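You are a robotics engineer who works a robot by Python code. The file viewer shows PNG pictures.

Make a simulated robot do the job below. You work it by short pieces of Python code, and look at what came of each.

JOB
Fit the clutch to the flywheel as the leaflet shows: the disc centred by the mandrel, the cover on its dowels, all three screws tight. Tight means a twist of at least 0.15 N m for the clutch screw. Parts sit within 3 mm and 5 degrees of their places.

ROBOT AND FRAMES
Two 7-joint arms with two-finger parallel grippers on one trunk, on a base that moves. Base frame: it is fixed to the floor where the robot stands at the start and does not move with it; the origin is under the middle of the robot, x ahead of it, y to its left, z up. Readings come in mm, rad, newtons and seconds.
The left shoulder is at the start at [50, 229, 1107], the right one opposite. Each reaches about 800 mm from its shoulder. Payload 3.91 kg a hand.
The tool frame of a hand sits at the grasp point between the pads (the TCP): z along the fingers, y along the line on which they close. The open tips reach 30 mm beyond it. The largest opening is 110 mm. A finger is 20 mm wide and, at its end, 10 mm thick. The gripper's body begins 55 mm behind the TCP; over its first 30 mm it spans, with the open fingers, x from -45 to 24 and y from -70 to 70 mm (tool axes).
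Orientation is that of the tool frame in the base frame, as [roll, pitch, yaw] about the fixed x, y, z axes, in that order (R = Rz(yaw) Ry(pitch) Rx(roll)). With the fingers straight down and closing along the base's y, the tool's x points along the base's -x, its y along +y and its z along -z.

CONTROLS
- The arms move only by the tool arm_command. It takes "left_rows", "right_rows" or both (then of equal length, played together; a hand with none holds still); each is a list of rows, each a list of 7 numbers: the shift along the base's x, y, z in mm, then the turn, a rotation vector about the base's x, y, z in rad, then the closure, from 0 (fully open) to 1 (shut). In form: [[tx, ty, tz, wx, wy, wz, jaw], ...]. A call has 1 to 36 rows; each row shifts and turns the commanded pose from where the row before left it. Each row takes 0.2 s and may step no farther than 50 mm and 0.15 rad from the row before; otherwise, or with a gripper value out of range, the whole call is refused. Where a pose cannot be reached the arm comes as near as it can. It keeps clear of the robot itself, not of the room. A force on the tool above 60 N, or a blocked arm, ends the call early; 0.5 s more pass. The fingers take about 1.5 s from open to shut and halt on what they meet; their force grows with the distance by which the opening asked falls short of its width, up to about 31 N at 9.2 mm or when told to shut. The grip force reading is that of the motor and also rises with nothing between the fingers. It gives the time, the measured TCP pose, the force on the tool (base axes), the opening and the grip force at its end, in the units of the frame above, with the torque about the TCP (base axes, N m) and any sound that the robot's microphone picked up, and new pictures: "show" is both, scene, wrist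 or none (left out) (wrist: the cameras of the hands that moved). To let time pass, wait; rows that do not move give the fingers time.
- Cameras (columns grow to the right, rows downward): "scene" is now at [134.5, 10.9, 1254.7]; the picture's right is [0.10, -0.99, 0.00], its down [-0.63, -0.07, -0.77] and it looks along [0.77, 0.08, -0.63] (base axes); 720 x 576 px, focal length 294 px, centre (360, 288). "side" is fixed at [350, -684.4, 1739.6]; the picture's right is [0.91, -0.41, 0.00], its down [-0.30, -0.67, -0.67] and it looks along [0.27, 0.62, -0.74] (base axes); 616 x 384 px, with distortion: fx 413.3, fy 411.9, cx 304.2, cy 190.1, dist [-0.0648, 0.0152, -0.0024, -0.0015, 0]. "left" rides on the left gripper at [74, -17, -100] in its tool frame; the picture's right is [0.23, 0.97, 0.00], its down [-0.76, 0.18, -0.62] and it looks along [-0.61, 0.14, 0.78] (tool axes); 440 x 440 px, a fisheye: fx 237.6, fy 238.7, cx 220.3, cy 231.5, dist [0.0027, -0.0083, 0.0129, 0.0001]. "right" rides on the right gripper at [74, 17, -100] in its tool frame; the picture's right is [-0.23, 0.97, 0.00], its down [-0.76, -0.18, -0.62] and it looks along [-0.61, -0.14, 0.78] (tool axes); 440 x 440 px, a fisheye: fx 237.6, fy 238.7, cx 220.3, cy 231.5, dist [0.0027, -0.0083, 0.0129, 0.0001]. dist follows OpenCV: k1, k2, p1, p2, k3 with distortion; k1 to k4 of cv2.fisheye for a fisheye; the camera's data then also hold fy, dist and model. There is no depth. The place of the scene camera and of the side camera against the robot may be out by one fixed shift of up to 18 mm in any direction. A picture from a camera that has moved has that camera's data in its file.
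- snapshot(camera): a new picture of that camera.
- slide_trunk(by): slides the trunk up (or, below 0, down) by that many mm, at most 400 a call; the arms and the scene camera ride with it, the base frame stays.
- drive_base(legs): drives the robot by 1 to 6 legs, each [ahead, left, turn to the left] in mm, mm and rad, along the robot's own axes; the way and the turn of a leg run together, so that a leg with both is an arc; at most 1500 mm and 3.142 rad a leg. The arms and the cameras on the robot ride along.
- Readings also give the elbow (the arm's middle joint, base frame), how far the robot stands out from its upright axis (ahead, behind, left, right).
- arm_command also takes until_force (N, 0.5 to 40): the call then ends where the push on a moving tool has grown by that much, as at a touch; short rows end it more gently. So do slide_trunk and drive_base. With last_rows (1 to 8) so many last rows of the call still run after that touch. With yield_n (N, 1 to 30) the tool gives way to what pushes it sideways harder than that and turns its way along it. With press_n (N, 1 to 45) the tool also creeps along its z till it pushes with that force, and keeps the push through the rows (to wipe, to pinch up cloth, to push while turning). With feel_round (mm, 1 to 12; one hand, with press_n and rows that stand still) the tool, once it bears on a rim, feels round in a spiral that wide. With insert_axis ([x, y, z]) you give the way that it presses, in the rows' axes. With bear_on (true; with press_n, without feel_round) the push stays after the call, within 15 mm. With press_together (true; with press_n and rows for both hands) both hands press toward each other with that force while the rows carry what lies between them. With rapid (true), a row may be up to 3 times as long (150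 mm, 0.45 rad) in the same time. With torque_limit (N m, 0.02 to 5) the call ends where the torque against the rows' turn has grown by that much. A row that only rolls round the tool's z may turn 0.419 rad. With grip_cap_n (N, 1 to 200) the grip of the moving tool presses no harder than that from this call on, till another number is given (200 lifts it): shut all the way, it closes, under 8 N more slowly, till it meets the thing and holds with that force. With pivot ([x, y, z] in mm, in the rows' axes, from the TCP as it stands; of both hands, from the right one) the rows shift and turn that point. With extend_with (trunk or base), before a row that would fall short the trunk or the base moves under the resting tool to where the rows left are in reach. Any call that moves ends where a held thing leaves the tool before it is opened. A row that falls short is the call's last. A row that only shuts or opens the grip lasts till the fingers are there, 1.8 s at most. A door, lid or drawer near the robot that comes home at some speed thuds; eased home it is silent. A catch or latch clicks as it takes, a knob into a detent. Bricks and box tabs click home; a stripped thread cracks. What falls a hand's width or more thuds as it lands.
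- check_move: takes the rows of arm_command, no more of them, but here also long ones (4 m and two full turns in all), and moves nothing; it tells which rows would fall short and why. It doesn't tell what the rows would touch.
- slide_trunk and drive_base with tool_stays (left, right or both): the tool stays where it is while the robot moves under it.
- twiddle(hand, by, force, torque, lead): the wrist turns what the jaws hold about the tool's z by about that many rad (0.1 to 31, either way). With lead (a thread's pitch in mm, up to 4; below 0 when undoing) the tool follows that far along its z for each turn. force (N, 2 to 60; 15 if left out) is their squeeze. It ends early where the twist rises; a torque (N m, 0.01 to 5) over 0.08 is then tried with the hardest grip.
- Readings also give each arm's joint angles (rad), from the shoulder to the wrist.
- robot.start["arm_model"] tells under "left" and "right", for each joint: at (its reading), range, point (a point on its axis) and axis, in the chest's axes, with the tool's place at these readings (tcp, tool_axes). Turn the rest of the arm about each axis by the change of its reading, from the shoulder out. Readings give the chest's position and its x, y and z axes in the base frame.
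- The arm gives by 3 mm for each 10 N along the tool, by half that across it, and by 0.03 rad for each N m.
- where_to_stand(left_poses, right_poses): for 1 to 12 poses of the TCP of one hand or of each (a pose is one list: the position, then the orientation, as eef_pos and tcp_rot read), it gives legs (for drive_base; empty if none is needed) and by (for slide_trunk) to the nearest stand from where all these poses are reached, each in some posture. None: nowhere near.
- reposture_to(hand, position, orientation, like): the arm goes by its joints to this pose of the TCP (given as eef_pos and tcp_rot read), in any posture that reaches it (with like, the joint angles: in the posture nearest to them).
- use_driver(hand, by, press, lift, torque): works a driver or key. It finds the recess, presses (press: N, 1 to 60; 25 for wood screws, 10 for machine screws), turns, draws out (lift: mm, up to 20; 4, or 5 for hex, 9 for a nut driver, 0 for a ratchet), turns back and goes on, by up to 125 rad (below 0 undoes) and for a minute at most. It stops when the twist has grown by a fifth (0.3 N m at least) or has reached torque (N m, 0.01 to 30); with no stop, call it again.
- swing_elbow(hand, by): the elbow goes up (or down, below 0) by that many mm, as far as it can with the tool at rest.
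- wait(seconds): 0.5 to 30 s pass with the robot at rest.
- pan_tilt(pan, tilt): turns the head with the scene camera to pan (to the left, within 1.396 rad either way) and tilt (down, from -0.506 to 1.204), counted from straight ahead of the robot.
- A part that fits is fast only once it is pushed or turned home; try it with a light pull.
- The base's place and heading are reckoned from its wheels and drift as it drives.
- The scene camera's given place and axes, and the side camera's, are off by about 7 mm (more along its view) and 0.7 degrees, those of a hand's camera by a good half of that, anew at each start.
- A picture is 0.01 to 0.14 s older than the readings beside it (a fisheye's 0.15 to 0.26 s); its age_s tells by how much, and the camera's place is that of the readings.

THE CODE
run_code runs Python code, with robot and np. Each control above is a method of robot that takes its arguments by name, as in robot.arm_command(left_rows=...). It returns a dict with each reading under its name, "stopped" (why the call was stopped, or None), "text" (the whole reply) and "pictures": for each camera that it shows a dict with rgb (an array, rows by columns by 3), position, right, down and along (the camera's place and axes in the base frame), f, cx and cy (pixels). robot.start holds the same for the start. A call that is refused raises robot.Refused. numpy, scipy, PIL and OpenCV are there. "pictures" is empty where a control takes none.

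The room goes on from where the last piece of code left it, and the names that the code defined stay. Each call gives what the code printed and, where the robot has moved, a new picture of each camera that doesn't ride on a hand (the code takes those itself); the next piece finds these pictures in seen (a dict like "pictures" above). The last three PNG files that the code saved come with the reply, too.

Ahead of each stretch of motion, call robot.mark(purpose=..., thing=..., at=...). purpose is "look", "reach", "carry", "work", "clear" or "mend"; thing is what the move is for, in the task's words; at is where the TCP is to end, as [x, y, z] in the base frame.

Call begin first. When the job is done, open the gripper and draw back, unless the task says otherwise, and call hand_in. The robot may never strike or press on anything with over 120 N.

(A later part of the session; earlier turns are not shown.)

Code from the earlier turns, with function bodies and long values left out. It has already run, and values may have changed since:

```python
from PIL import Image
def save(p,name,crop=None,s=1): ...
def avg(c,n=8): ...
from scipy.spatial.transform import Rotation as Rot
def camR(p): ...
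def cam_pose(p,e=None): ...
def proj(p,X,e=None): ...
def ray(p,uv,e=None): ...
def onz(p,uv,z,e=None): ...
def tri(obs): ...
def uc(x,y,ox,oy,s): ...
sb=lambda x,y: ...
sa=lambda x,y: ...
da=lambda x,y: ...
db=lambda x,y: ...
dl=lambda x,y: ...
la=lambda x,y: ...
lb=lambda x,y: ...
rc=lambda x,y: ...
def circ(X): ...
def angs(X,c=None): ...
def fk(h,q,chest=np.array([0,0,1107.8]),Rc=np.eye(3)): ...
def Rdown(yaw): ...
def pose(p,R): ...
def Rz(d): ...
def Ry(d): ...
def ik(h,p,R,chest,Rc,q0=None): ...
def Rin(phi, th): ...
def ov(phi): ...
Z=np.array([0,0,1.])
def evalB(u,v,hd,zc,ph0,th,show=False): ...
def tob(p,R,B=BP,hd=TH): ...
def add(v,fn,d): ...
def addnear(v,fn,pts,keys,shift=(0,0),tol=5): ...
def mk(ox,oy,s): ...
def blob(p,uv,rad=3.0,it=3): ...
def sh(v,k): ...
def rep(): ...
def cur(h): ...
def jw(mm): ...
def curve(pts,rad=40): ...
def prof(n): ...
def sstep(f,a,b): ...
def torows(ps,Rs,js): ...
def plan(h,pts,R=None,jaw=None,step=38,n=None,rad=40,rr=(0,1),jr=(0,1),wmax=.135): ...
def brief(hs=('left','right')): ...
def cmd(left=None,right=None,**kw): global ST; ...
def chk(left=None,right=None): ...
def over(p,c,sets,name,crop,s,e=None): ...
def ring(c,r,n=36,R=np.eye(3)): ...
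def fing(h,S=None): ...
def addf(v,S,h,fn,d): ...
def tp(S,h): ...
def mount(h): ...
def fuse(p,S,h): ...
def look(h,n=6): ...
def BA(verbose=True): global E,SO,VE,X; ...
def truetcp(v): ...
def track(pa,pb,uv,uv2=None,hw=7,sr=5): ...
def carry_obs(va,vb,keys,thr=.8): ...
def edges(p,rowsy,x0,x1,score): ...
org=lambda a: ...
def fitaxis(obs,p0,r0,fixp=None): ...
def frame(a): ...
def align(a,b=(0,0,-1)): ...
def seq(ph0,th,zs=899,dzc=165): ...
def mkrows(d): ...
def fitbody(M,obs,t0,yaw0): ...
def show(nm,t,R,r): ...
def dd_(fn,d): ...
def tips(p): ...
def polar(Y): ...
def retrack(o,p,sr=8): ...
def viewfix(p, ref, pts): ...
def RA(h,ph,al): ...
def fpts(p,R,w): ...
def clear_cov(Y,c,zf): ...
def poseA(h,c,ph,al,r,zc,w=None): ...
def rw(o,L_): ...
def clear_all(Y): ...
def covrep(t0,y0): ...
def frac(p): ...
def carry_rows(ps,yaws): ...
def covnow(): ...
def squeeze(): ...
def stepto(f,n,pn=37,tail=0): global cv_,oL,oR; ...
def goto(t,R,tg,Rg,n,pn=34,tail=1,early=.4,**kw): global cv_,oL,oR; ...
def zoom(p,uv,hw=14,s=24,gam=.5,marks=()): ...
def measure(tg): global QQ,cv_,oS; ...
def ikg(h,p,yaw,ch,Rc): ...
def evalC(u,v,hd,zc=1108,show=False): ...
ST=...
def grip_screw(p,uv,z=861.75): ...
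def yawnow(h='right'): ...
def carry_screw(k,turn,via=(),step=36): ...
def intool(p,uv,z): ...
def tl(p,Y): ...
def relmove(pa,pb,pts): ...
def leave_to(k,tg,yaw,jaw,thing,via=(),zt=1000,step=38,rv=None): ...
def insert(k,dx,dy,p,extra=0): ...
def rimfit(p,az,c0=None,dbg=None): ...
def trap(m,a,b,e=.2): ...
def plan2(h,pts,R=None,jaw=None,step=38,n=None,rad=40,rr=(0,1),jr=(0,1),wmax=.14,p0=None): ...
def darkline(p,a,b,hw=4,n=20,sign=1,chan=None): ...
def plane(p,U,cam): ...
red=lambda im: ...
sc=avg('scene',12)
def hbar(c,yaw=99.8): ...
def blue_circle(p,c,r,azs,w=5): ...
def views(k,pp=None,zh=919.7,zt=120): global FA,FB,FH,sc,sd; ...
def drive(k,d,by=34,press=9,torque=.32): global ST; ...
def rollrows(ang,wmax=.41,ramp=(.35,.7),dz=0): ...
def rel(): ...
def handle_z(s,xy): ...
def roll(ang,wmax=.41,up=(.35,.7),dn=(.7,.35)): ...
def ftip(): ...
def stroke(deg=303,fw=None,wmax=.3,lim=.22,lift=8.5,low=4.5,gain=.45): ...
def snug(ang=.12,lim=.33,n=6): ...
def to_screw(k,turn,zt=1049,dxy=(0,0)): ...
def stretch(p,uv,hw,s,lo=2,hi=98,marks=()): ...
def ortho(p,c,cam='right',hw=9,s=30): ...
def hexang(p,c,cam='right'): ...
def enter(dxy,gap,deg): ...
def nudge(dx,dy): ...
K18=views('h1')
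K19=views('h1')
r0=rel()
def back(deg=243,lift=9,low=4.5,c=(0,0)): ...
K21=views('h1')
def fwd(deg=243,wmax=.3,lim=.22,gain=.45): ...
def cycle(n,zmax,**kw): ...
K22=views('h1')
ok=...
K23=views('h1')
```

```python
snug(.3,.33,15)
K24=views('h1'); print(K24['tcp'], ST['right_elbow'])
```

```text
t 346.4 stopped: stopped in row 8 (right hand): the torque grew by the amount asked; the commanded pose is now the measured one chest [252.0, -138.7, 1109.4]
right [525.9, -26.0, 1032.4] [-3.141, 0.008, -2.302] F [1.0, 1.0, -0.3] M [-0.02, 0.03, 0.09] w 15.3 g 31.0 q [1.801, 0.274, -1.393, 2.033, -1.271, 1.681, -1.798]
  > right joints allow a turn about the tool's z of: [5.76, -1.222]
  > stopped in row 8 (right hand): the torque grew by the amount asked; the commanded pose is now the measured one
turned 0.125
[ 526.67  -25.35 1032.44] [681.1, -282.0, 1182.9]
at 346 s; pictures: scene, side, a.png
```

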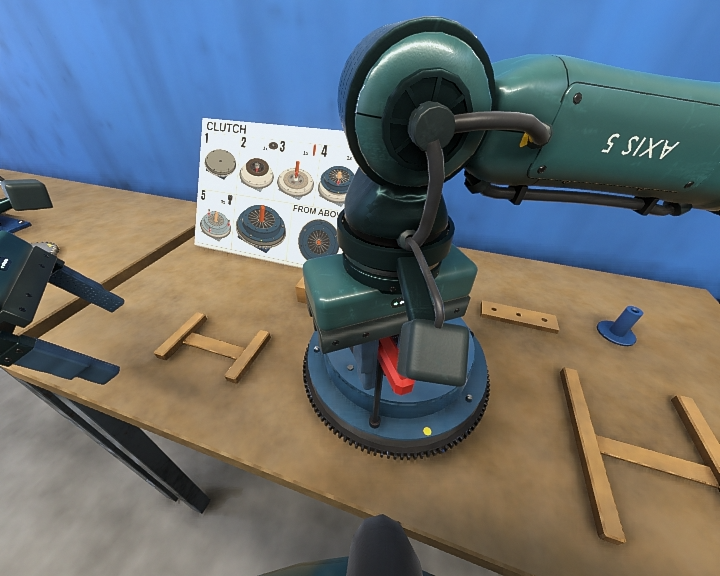

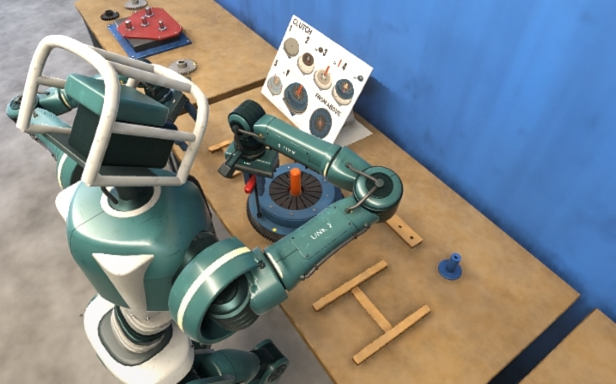

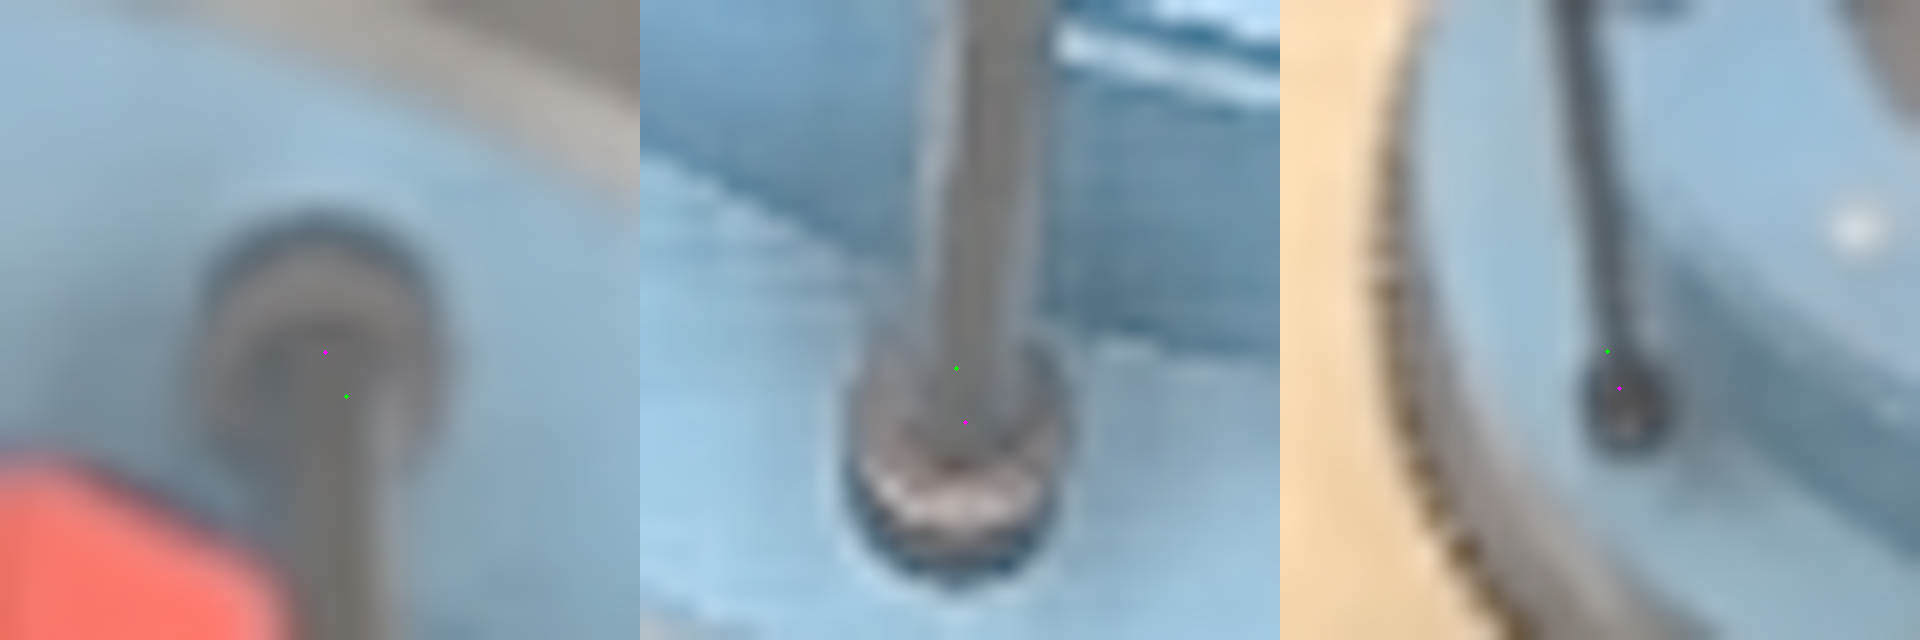

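```python
K25=to_screw('h3',-.2,zt=1047); print(K25['tcp'],Rot.from_matrix(K25['R']).as_euler('xyz')*1000)
Image.fromarray(np.hstack([stretch(K25,(220,150),10,40,0,70),stretch(K18,(220,150),10,40,0,70)])).save('b.png')
print(rimfit(K25,70))
```

```text
16 [[114. 114. 114. 114. 114. 105.  85.  69.  58.  58.  67.  83. 103. 114. 114. 114.]
 [915. 919. 925. 930. 947. 966. 969. 969. 969. 969. 969. 969. 967. 950. 934. 928.]]
check: every row is in reach
t 349.9 stopped: None chest [250.5, -137.2, 1108.5]
right [676.0, 102.7, 1045.3] [3.137, 0.002, -2.467] F [0.1, 0.8, 0.2] M [0.0, 0.04, -0.01] w 15.3 g 30.4 q [1.822, -0.021, -1.517, 1.122, -1.361, 1.716, -2.264]
  > right joints allow a turn about the tool's z of: [5.411, -0.698]
[ 676.    102.67 1045.68] [ 3136.81     2.34 -2467.31]
(array([636.95,  -3.83, 904.63]), np.float64(0.6913042571730915), array([  0.92,  -0.72, 141.05]))
at 350 s; pictures: scene, side, a.png, b.png
```

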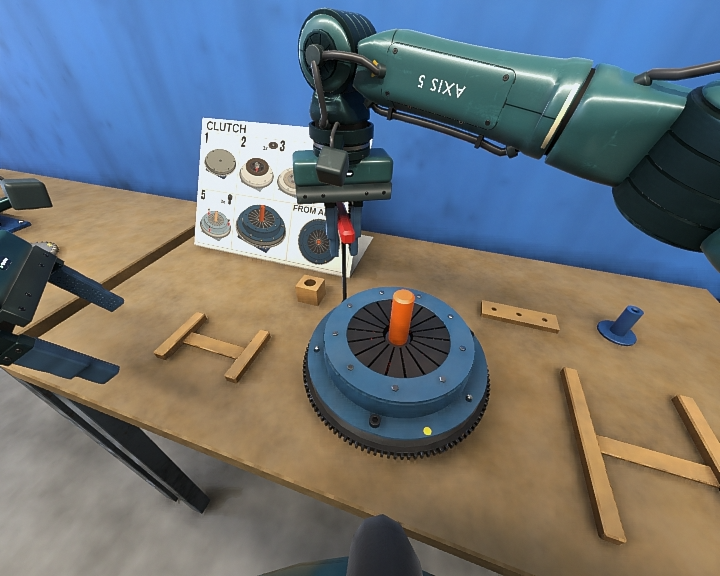

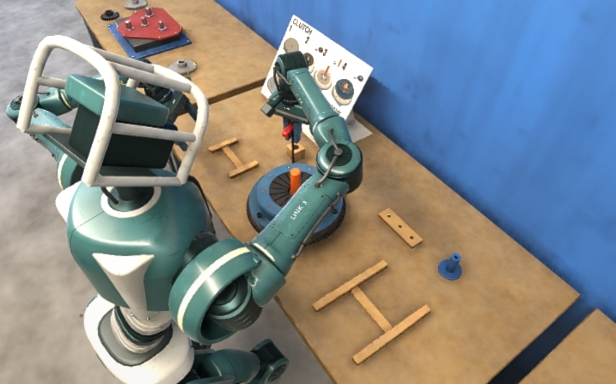

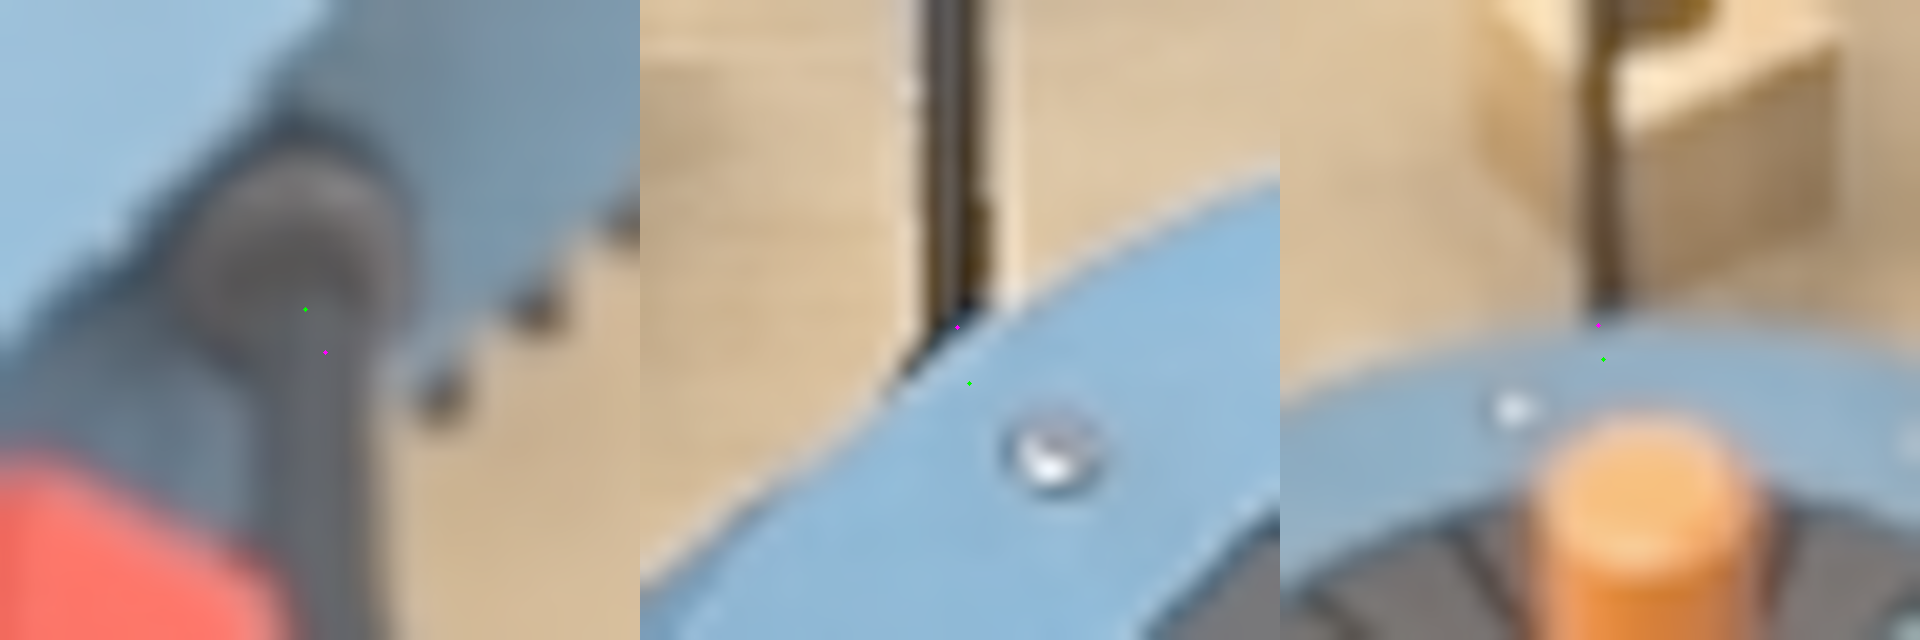

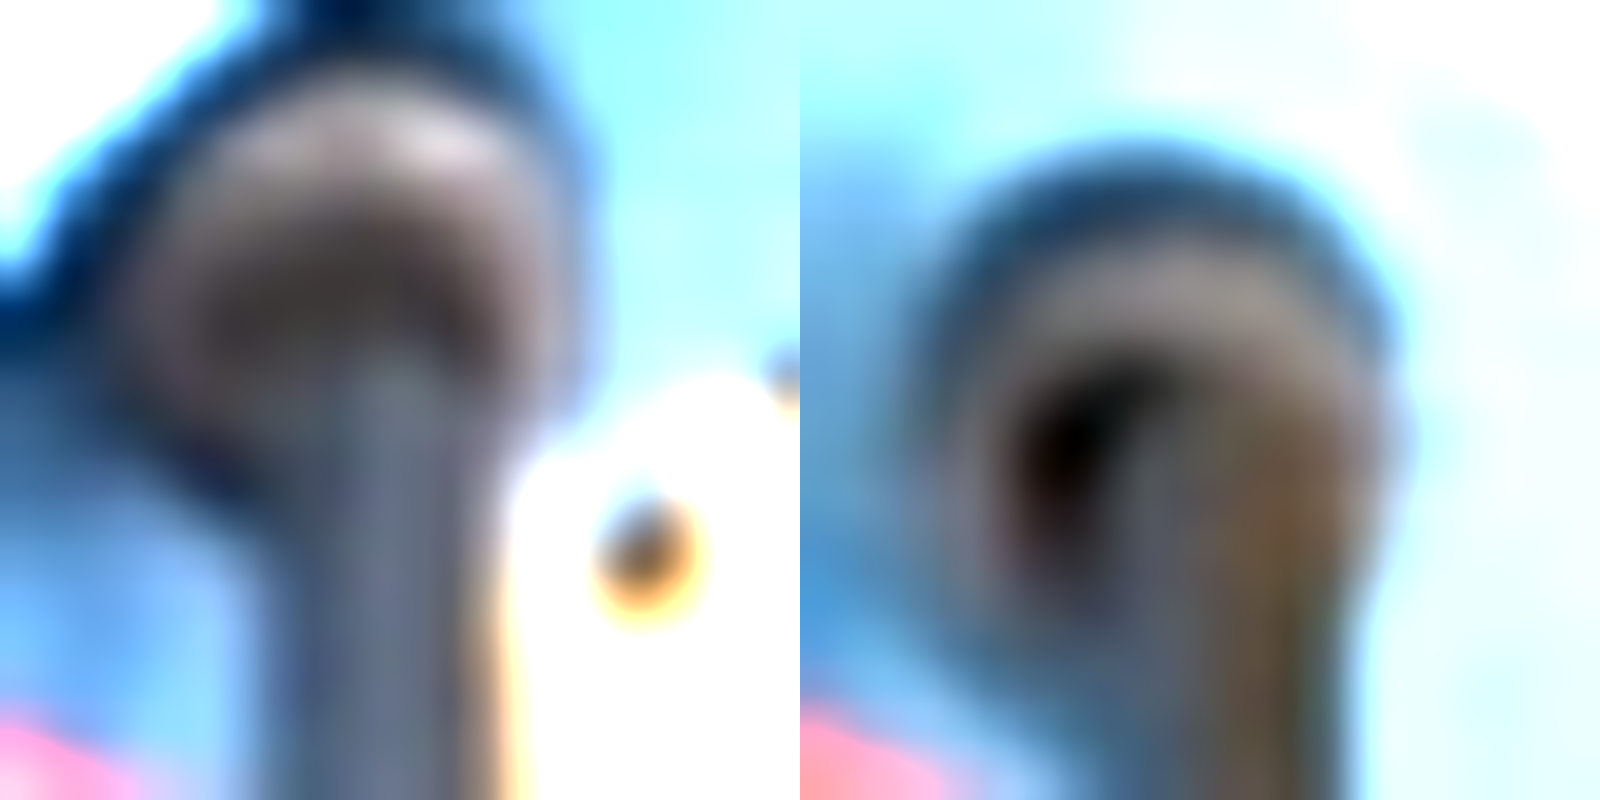

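```python
pp=K25; T=intool(pp,FH(312,350),119.4); H=intool(pp,FH(293,273),125.4); d=pp['R']@(H-T); print(T,H,d)
enter(d[:2],6,0)
K26=views('h3'); print(K26['tcp'])
Image.fromarray(np.hstack([stretch(K26,(220,150),10,40,0,70),stretch(K19,(220,150),10,40,0,70)])).save('b.png')
```

```text
[  0.48  -0.57 119.4 ] [  2.63  -1.   125.4 ] [-1.42 -1.65 -6.01]
t 352.0 stopped: stopped in row 8 (right hand): the force on the tool changed by as much as was asked; the commanded pose now lies on the row's line, as far along as the tool got chest [250.4, -137.3, 1108.4]
right [675.5, 100.5, 1041.8] [3.139, 0.002, -2.469] F [0.9, 0.3, 1.5] M [-0.01, 0.01, 0.02] w 15.3 g 31.1 q [1.815, -0.012, -1.52, 1.14, -1.367, 1.709, -2.257]
  > right joints allow a turn about the tool's z of: [5.411, -0.698]
  > stopped in row 8 (right hand): the force on the tool changed by as much as was asked; the commanded pose now lies on the row's line, as far along as the tool got
moved [-0.4 -2.1 -3.4]
[ 675.86  101.01 1041.58]
at 352 s; pictures: scene, side, a.png, b.png
```

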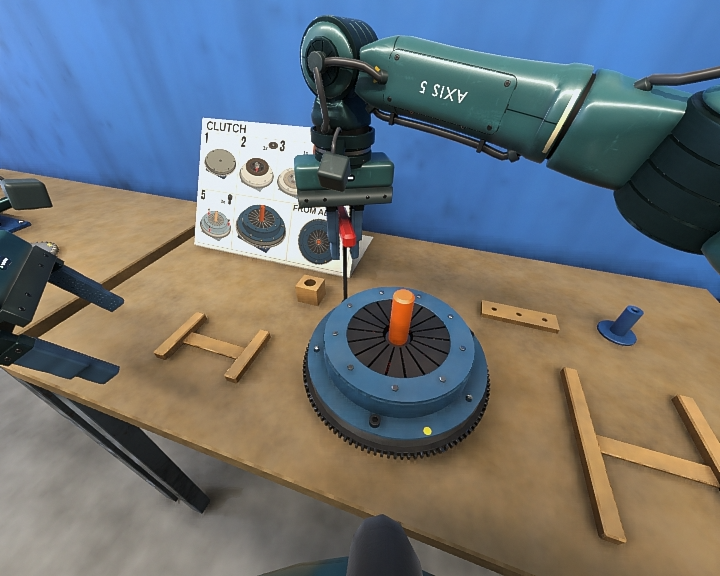

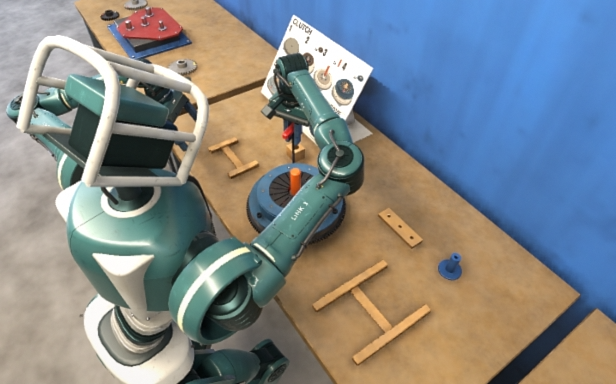

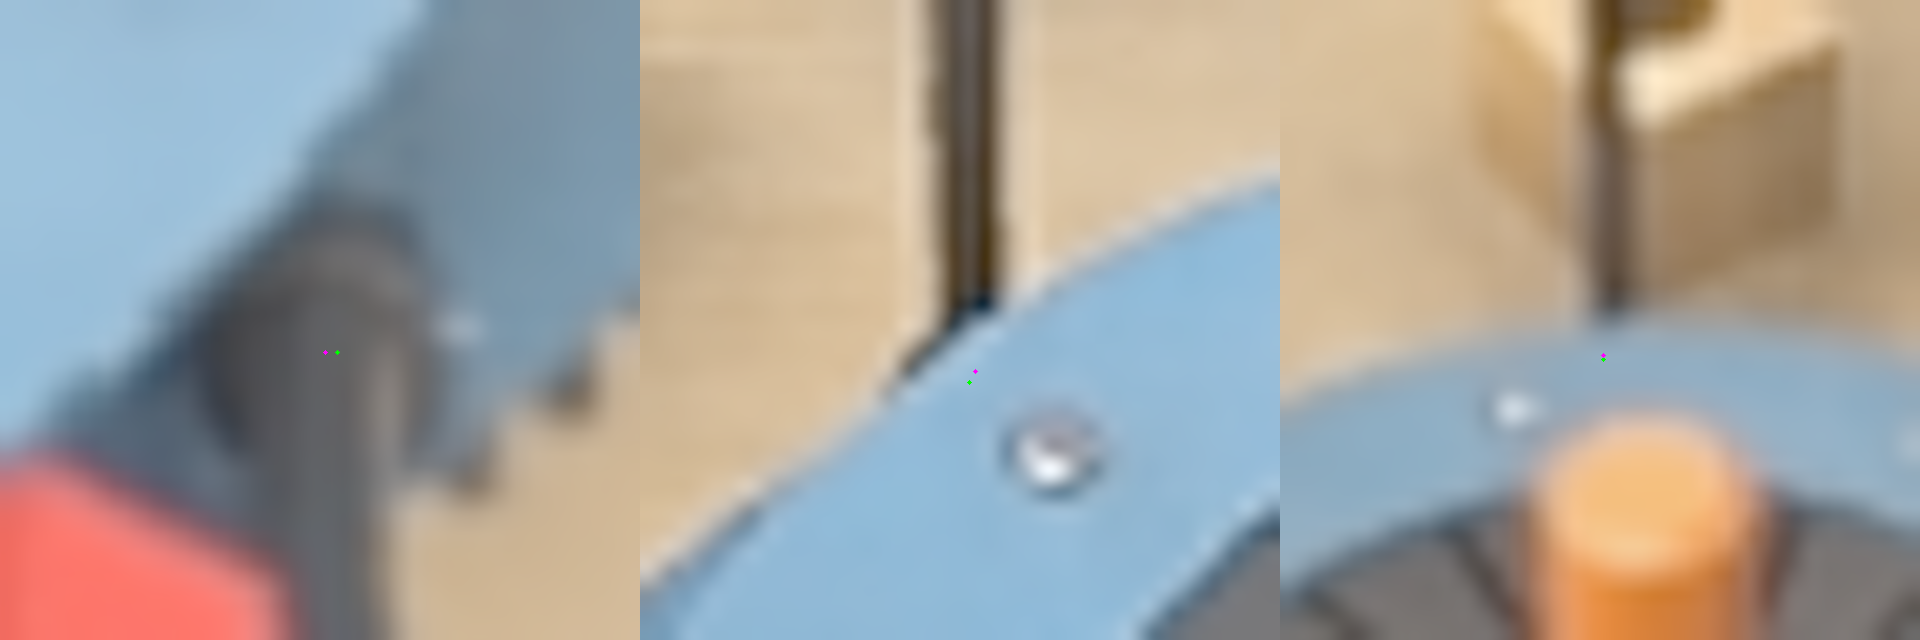

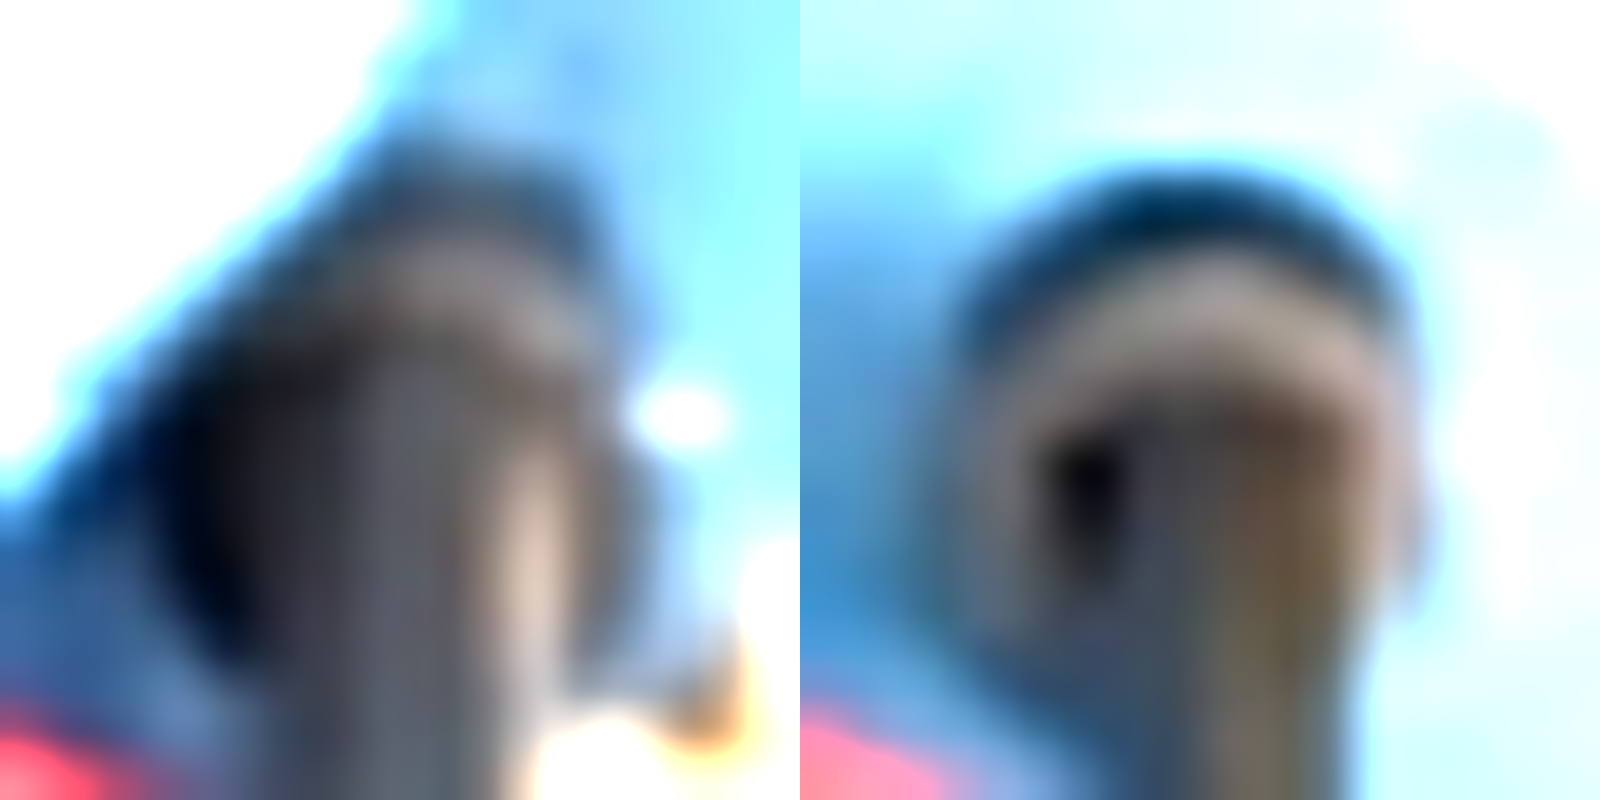

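```python
AX=K26['R'][:,2].copy(); print(AX*1000); r0=rel()
robot.mark(purpose='work',thing='clutch screw',at=list(map(float,cur('right')[0]-4*Z)))
cmd(right=[[0,0,0,*map(float,AX*.03),1]]+[[0,0,0,*map(float,AX*.055),1]]*20,press_n=2.2,torque_limit=.22); print(rel()-r0)
K27=views('h3'); print(K27['tcp'])
```

```text
[  -1.08    4.18 -999.99]
t 356.6 stopped: None chest [250.5, -137.4, 1108.5]
right [676.8, 101.9, 1039.7] [3.14, 0.002, 2.679] F [2.2, -0.7, 1.7] M [-0.02, -0.17, 0.02] w 15.3 g 31.3 q [1.847, -0.014, -1.574, 1.138, -1.319, 1.676, -1.127]
  > right joints allow a turn about the tool's z of: [4.538, -1.745]
[ 1.2  1.5 -2.2]
[ 676.6   101.55 1039.92]
at 357 s; pictures: scene, side, a.png
```

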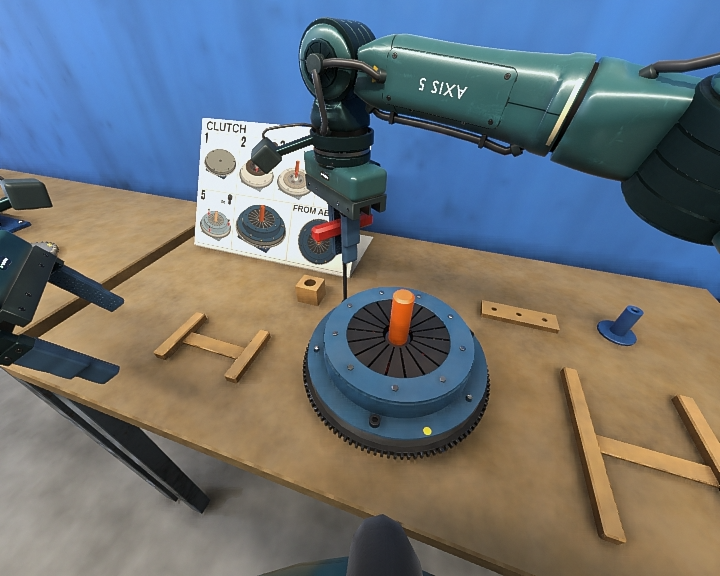

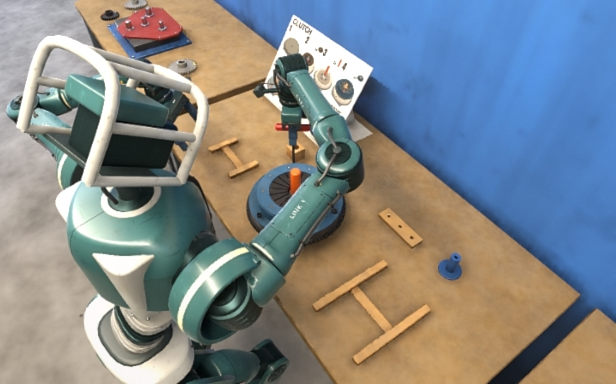

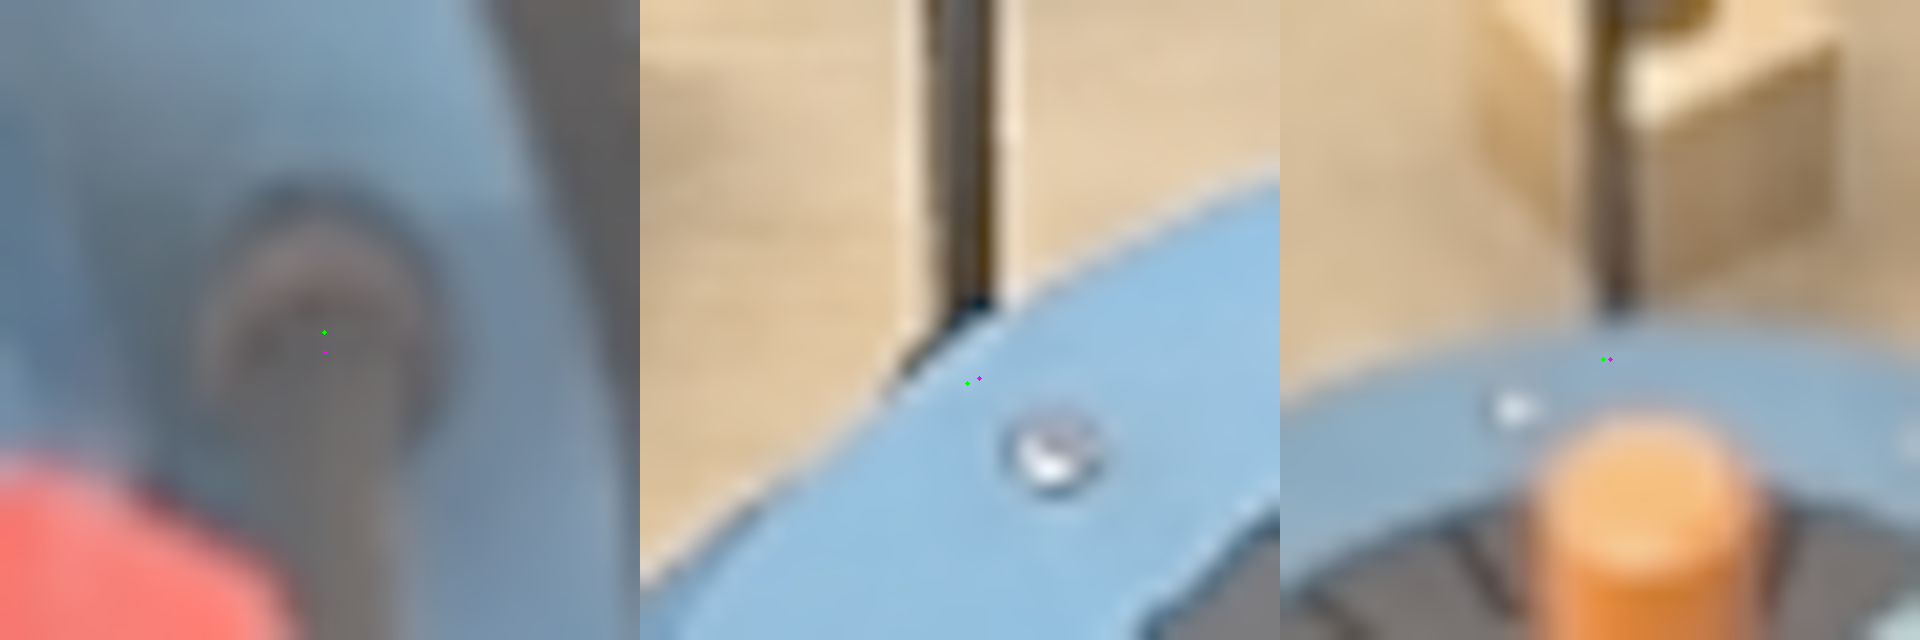

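```python
r0=rel(); sc27=sc
cmd(right=[[.4,-.05,0,*map(float,AX*.04),1]]*2+[[0,0,0,*map(float,AX*.06),1]]*16,press_n=2.4,torque_limit=.22); print(rel()-r0)
K28=views('h3'); print(K28['tcp'])
Image.fromarray(np.hstack([zoom(s_,(345,260),hw=45,s=10,gam=.7) for s_ in(sc27,sc)])).save('b.png')
```

```text
t 360.6 stopped: None chest [250.4, -137.4, 1108.4]
right [675.7, 100.0, 1036.8] [3.137, -0.003, 1.646] F [0.5, 0.1, -0.3] M [-0.01, -0.03, 0.01] w 15.3 g 31.3 q [1.878, -0.014, -1.635, 1.143, -1.265, 1.634, -0.101]
  > right joints allow a turn about the tool's z of: [3.491, -2.793]
[-1.  -1.9 -2.8]
[ 675.57  100.32 1037.15]
at 361 s; pictures: scene, side, a.png, b.png
```

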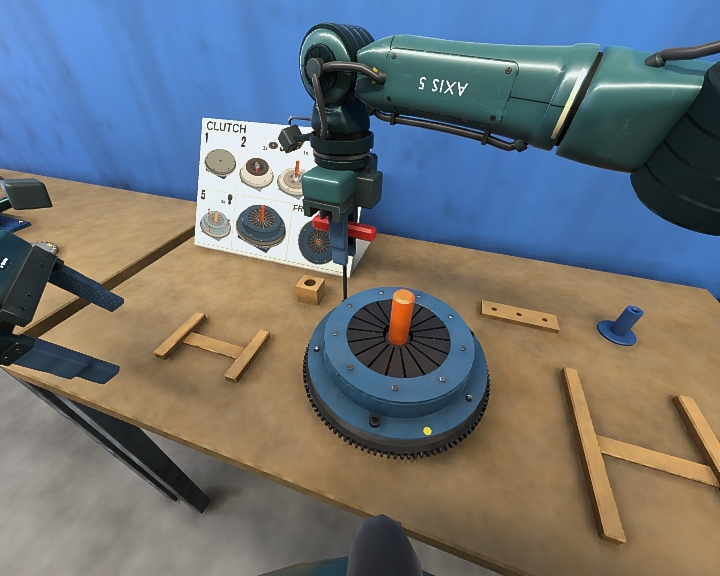

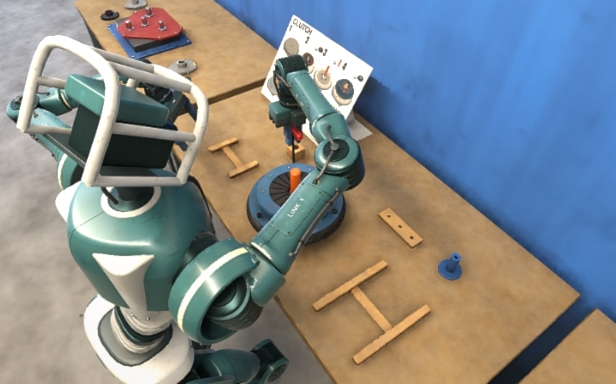

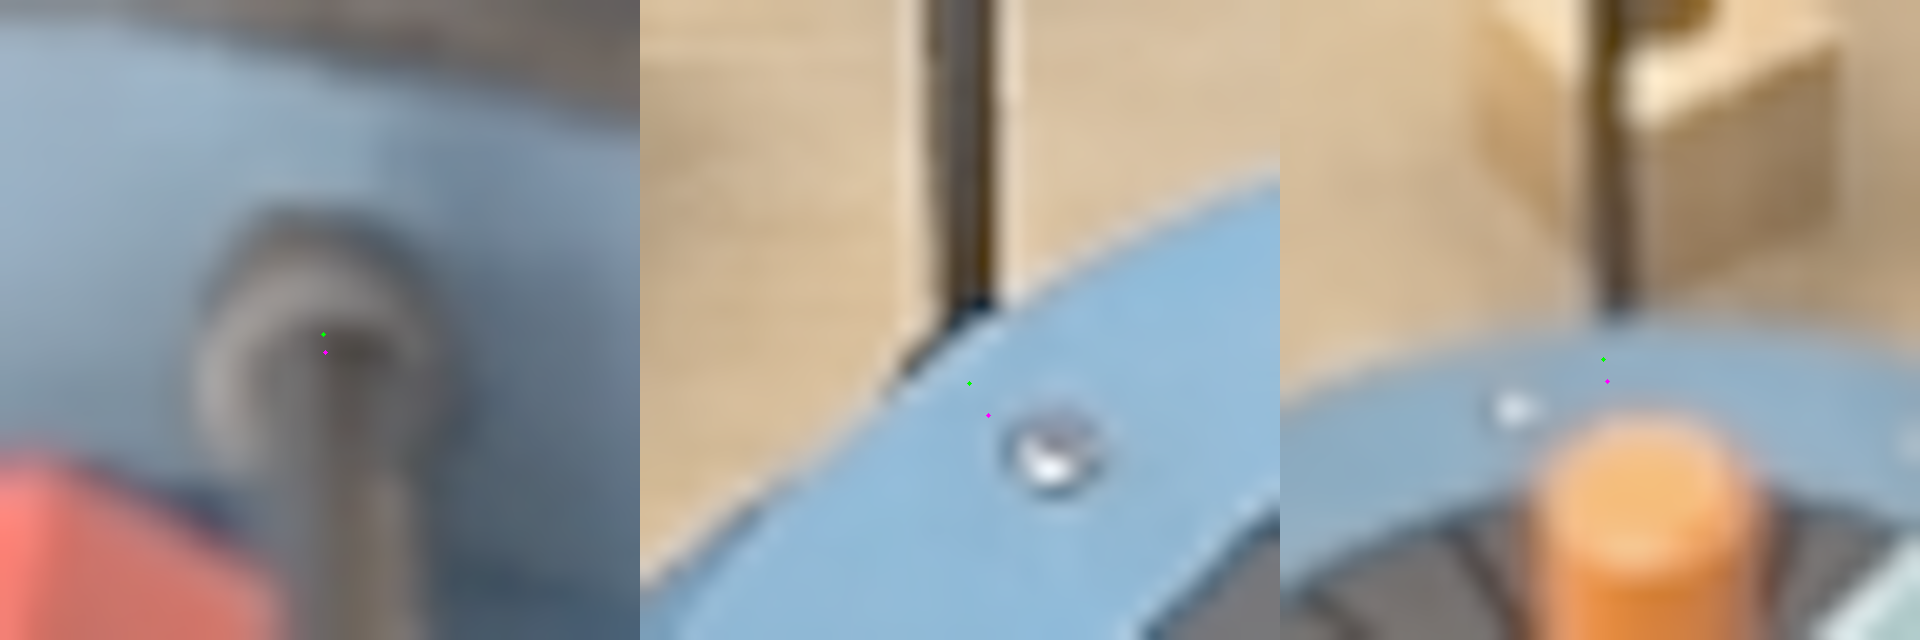

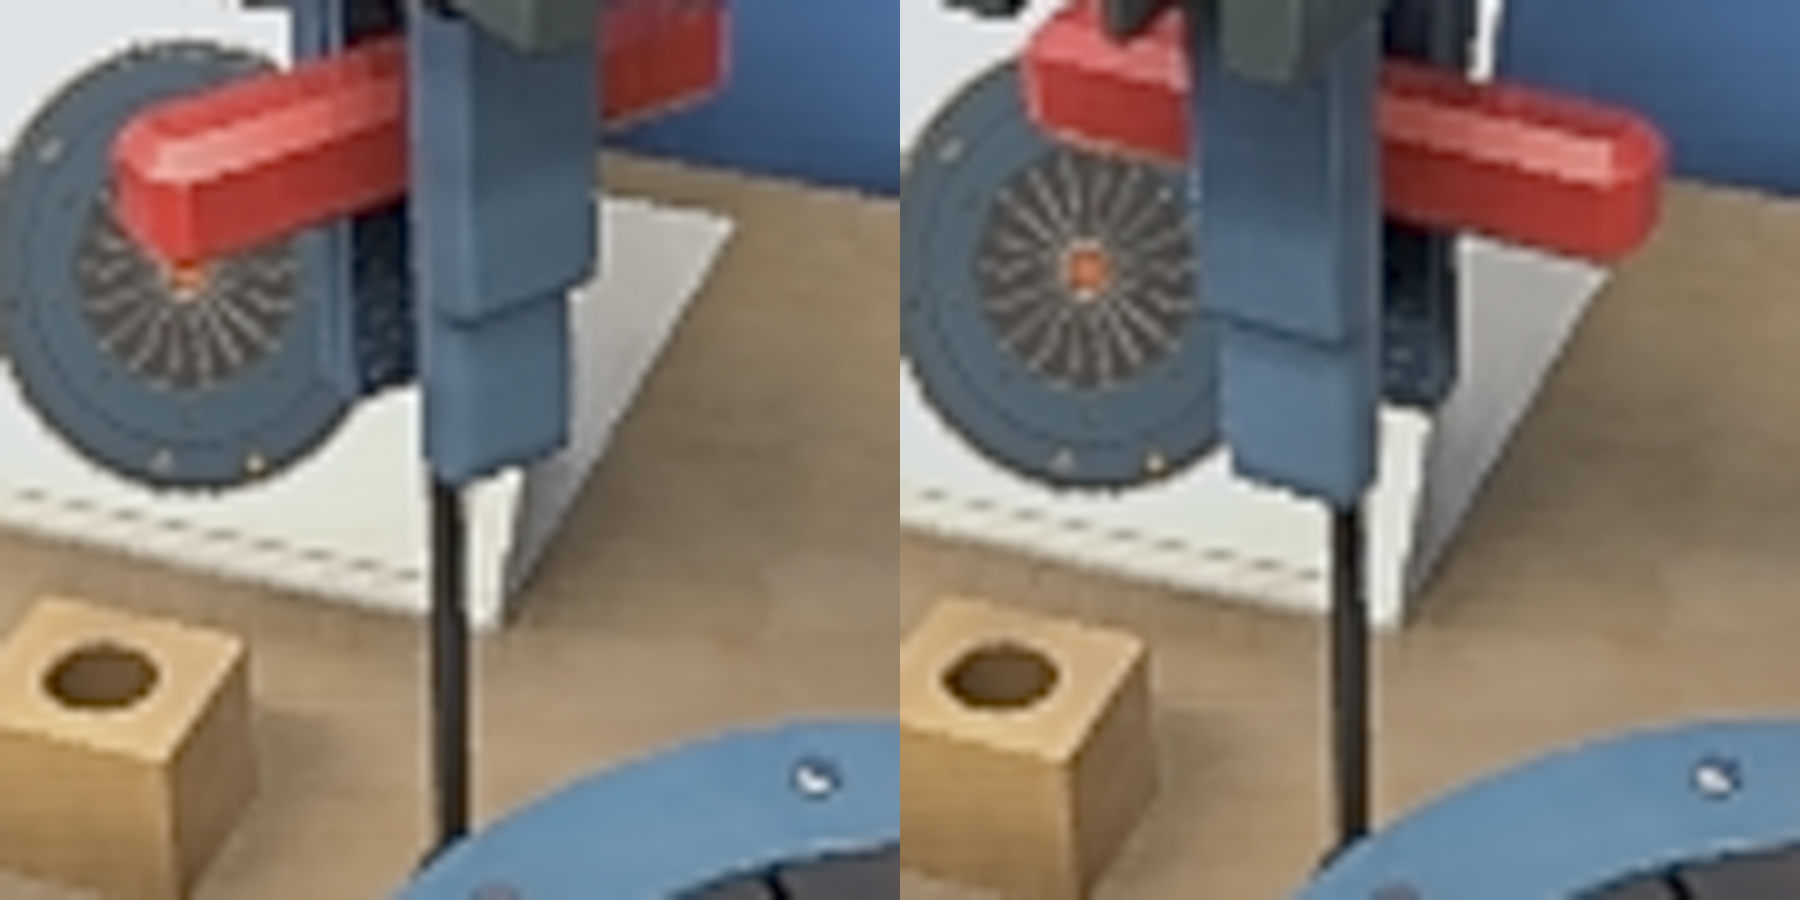

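```python
r0=rel()
robot.mark(purpose='work',thing='clutch screw',at=list(map(float,cur('right')[0]-1*Z)))
cmd(right=roll(np.radians(150),.3),press_n=5,torque_limit=.22); print(rel()-r0)
back(303,c=.25*ftip())
K29=views('h3'); print(K29['tcp'])
```

```text
t 363.2 stopped: None chest [250.3, -137.4, 1108.4]
right [677.0, 101.1, 1035.6] [3.141, 0.013, -0.979] F [0.8, 1.2, 3.6] M [0.03, -0.01, 0.01] w 15.3 g 31.0 q [2.007, -0.031, -1.848, 1.141, -1.045, 1.499, 2.461]
  > right joints allow a turn about the tool's z of: [0.873, -5.411]
[ 1.4  1.1 -1.2]
t 367.6 stopped: None chest [250.6, -137.3, 1108.5]
right [676.5, 101.2, 1036.4] [3.138, 0.006, -1.971] F [1.0, 0.3, -0.7] M [-0.01, 0.02, 0.02] w 15.3 g 30.8 q [1.765, -0.012, -1.454, 1.147, -1.438, 1.744, -2.744]
  > right joints allow a turn about the tool's z of: [6.109, -0.175]
rel [-0.8  0.   0.7]
[ 676.34  101.07 1036.7 ]
at 368 s; pictures: scene, side, a.png
```

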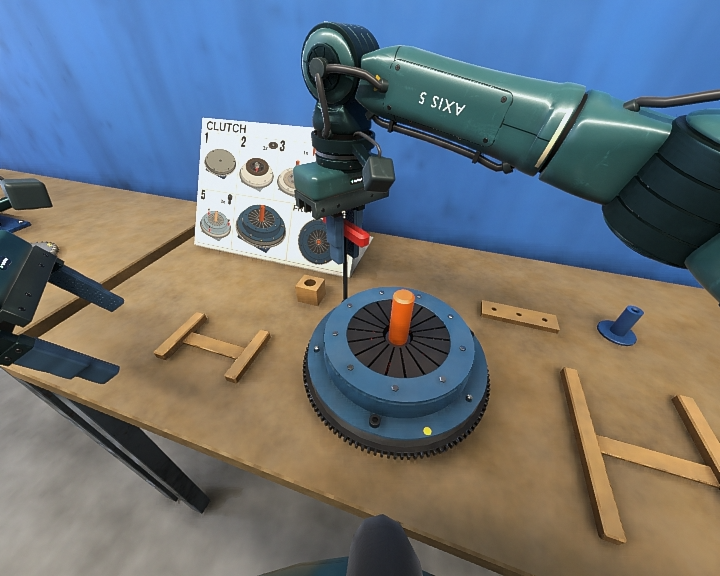

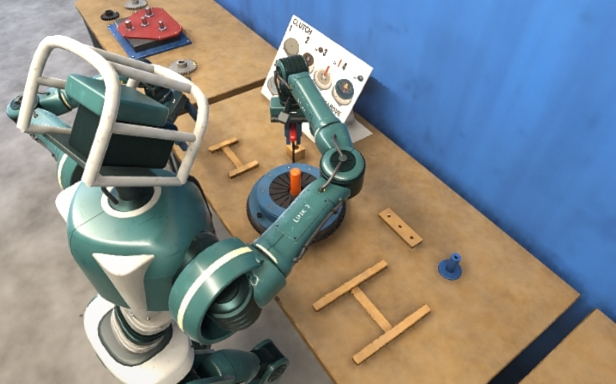

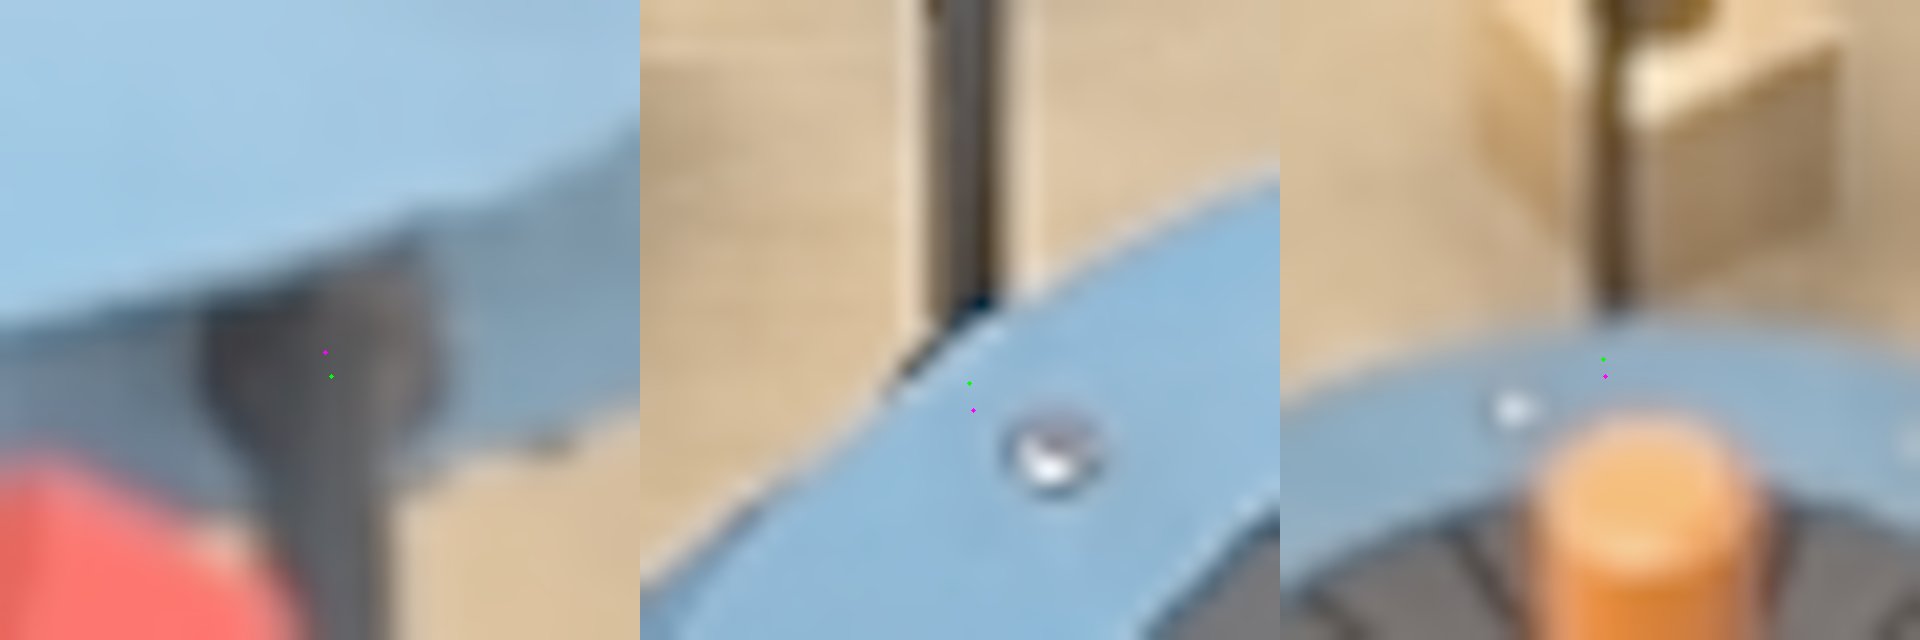

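```python
def cycle(n,zmax,deg=303,**kw):
    for i in range(n):
        fwd(deg,**kw)
        if ST['stopped'] or ST['right_eef_pos'][2]>zmax-1.*i: return False
        back(deg,lift=10,low=5)
        if ST['stopped'] or ST['right_force'][2]>3: return False
    return True
ok=cycle(2,1036.5)
if ok: ok=cycle(2,1034.5,wmax=.17)
print(ok)
K30=views('h3'); print(K30['tcp'])
```

```text
t 372.7 stopped: None chest [250.3, -137.5, 1108.5]
right [675.4, 101.3, 1034.3] [-3.135, 0.007, -0.982] F [1.1, 0.0, 4.1] M [0.02, -0.2, 0.0] w 15.3 g 30.9 q [1.932, -0.014, -1.726, 1.154, -1.178, 1.567, 2.51]
  > right joints allow a turn about the tool's z of: [0.524, -5.411]
rel [-0.8  0.3 -2.1]
t 377.2 stopped: None chest [250.5, -137.2, 1108.5]
right [675.0, 100.7, 1036.6] [-3.141, 0.01, -1.971] F [0.6, -0.2, -1.4] M [0.03, -0.12, -0.02] w 15.3 g 31.0 q [1.745, -0.016, -1.426, 1.15, -1.47, 1.763, -2.737]
  > right joints allow a turn about the tool's z of: [5.76, -0.175]
rel [-0.6 -0.9  2.3]
t 382.1 stopped: None chest [250.2, -137.3, 1108.5]
right [676.9, 100.6, 1033.1] [3.141, 0.015, -0.976] F [0.1, 1.7, 3.6] M [0.09, -0.06, 0.02] w 15.3 g 31.3 q [1.878, -0.005, -1.649, 1.148, -1.248, 1.614, 2.513]
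  > right joints allow a turn about the tool's z of: [0.524, -5.411]
rel [ 2.2  0.  -3.5]
t 386.3 stopped: None chest [250.3, -137.3, 1108.5]
right [675.9, 99.5, 1036.6] [3.136, 0.01, -1.97] F [0.5, 0.0, 3.2] M [0.15, -0.06, -0.02] w 15.3 g 31.0 q [1.735, -0.012, -1.408, 1.15, -1.484, 1.773, -2.738]
  > right joints allow a turn about the tool's z of: [5.76, -0.175]
rel [-1.1 -1.1  3.5]
False
[ 676.     99.76 1037.41]
at 386 s; pictures: scene, side, a.png
```

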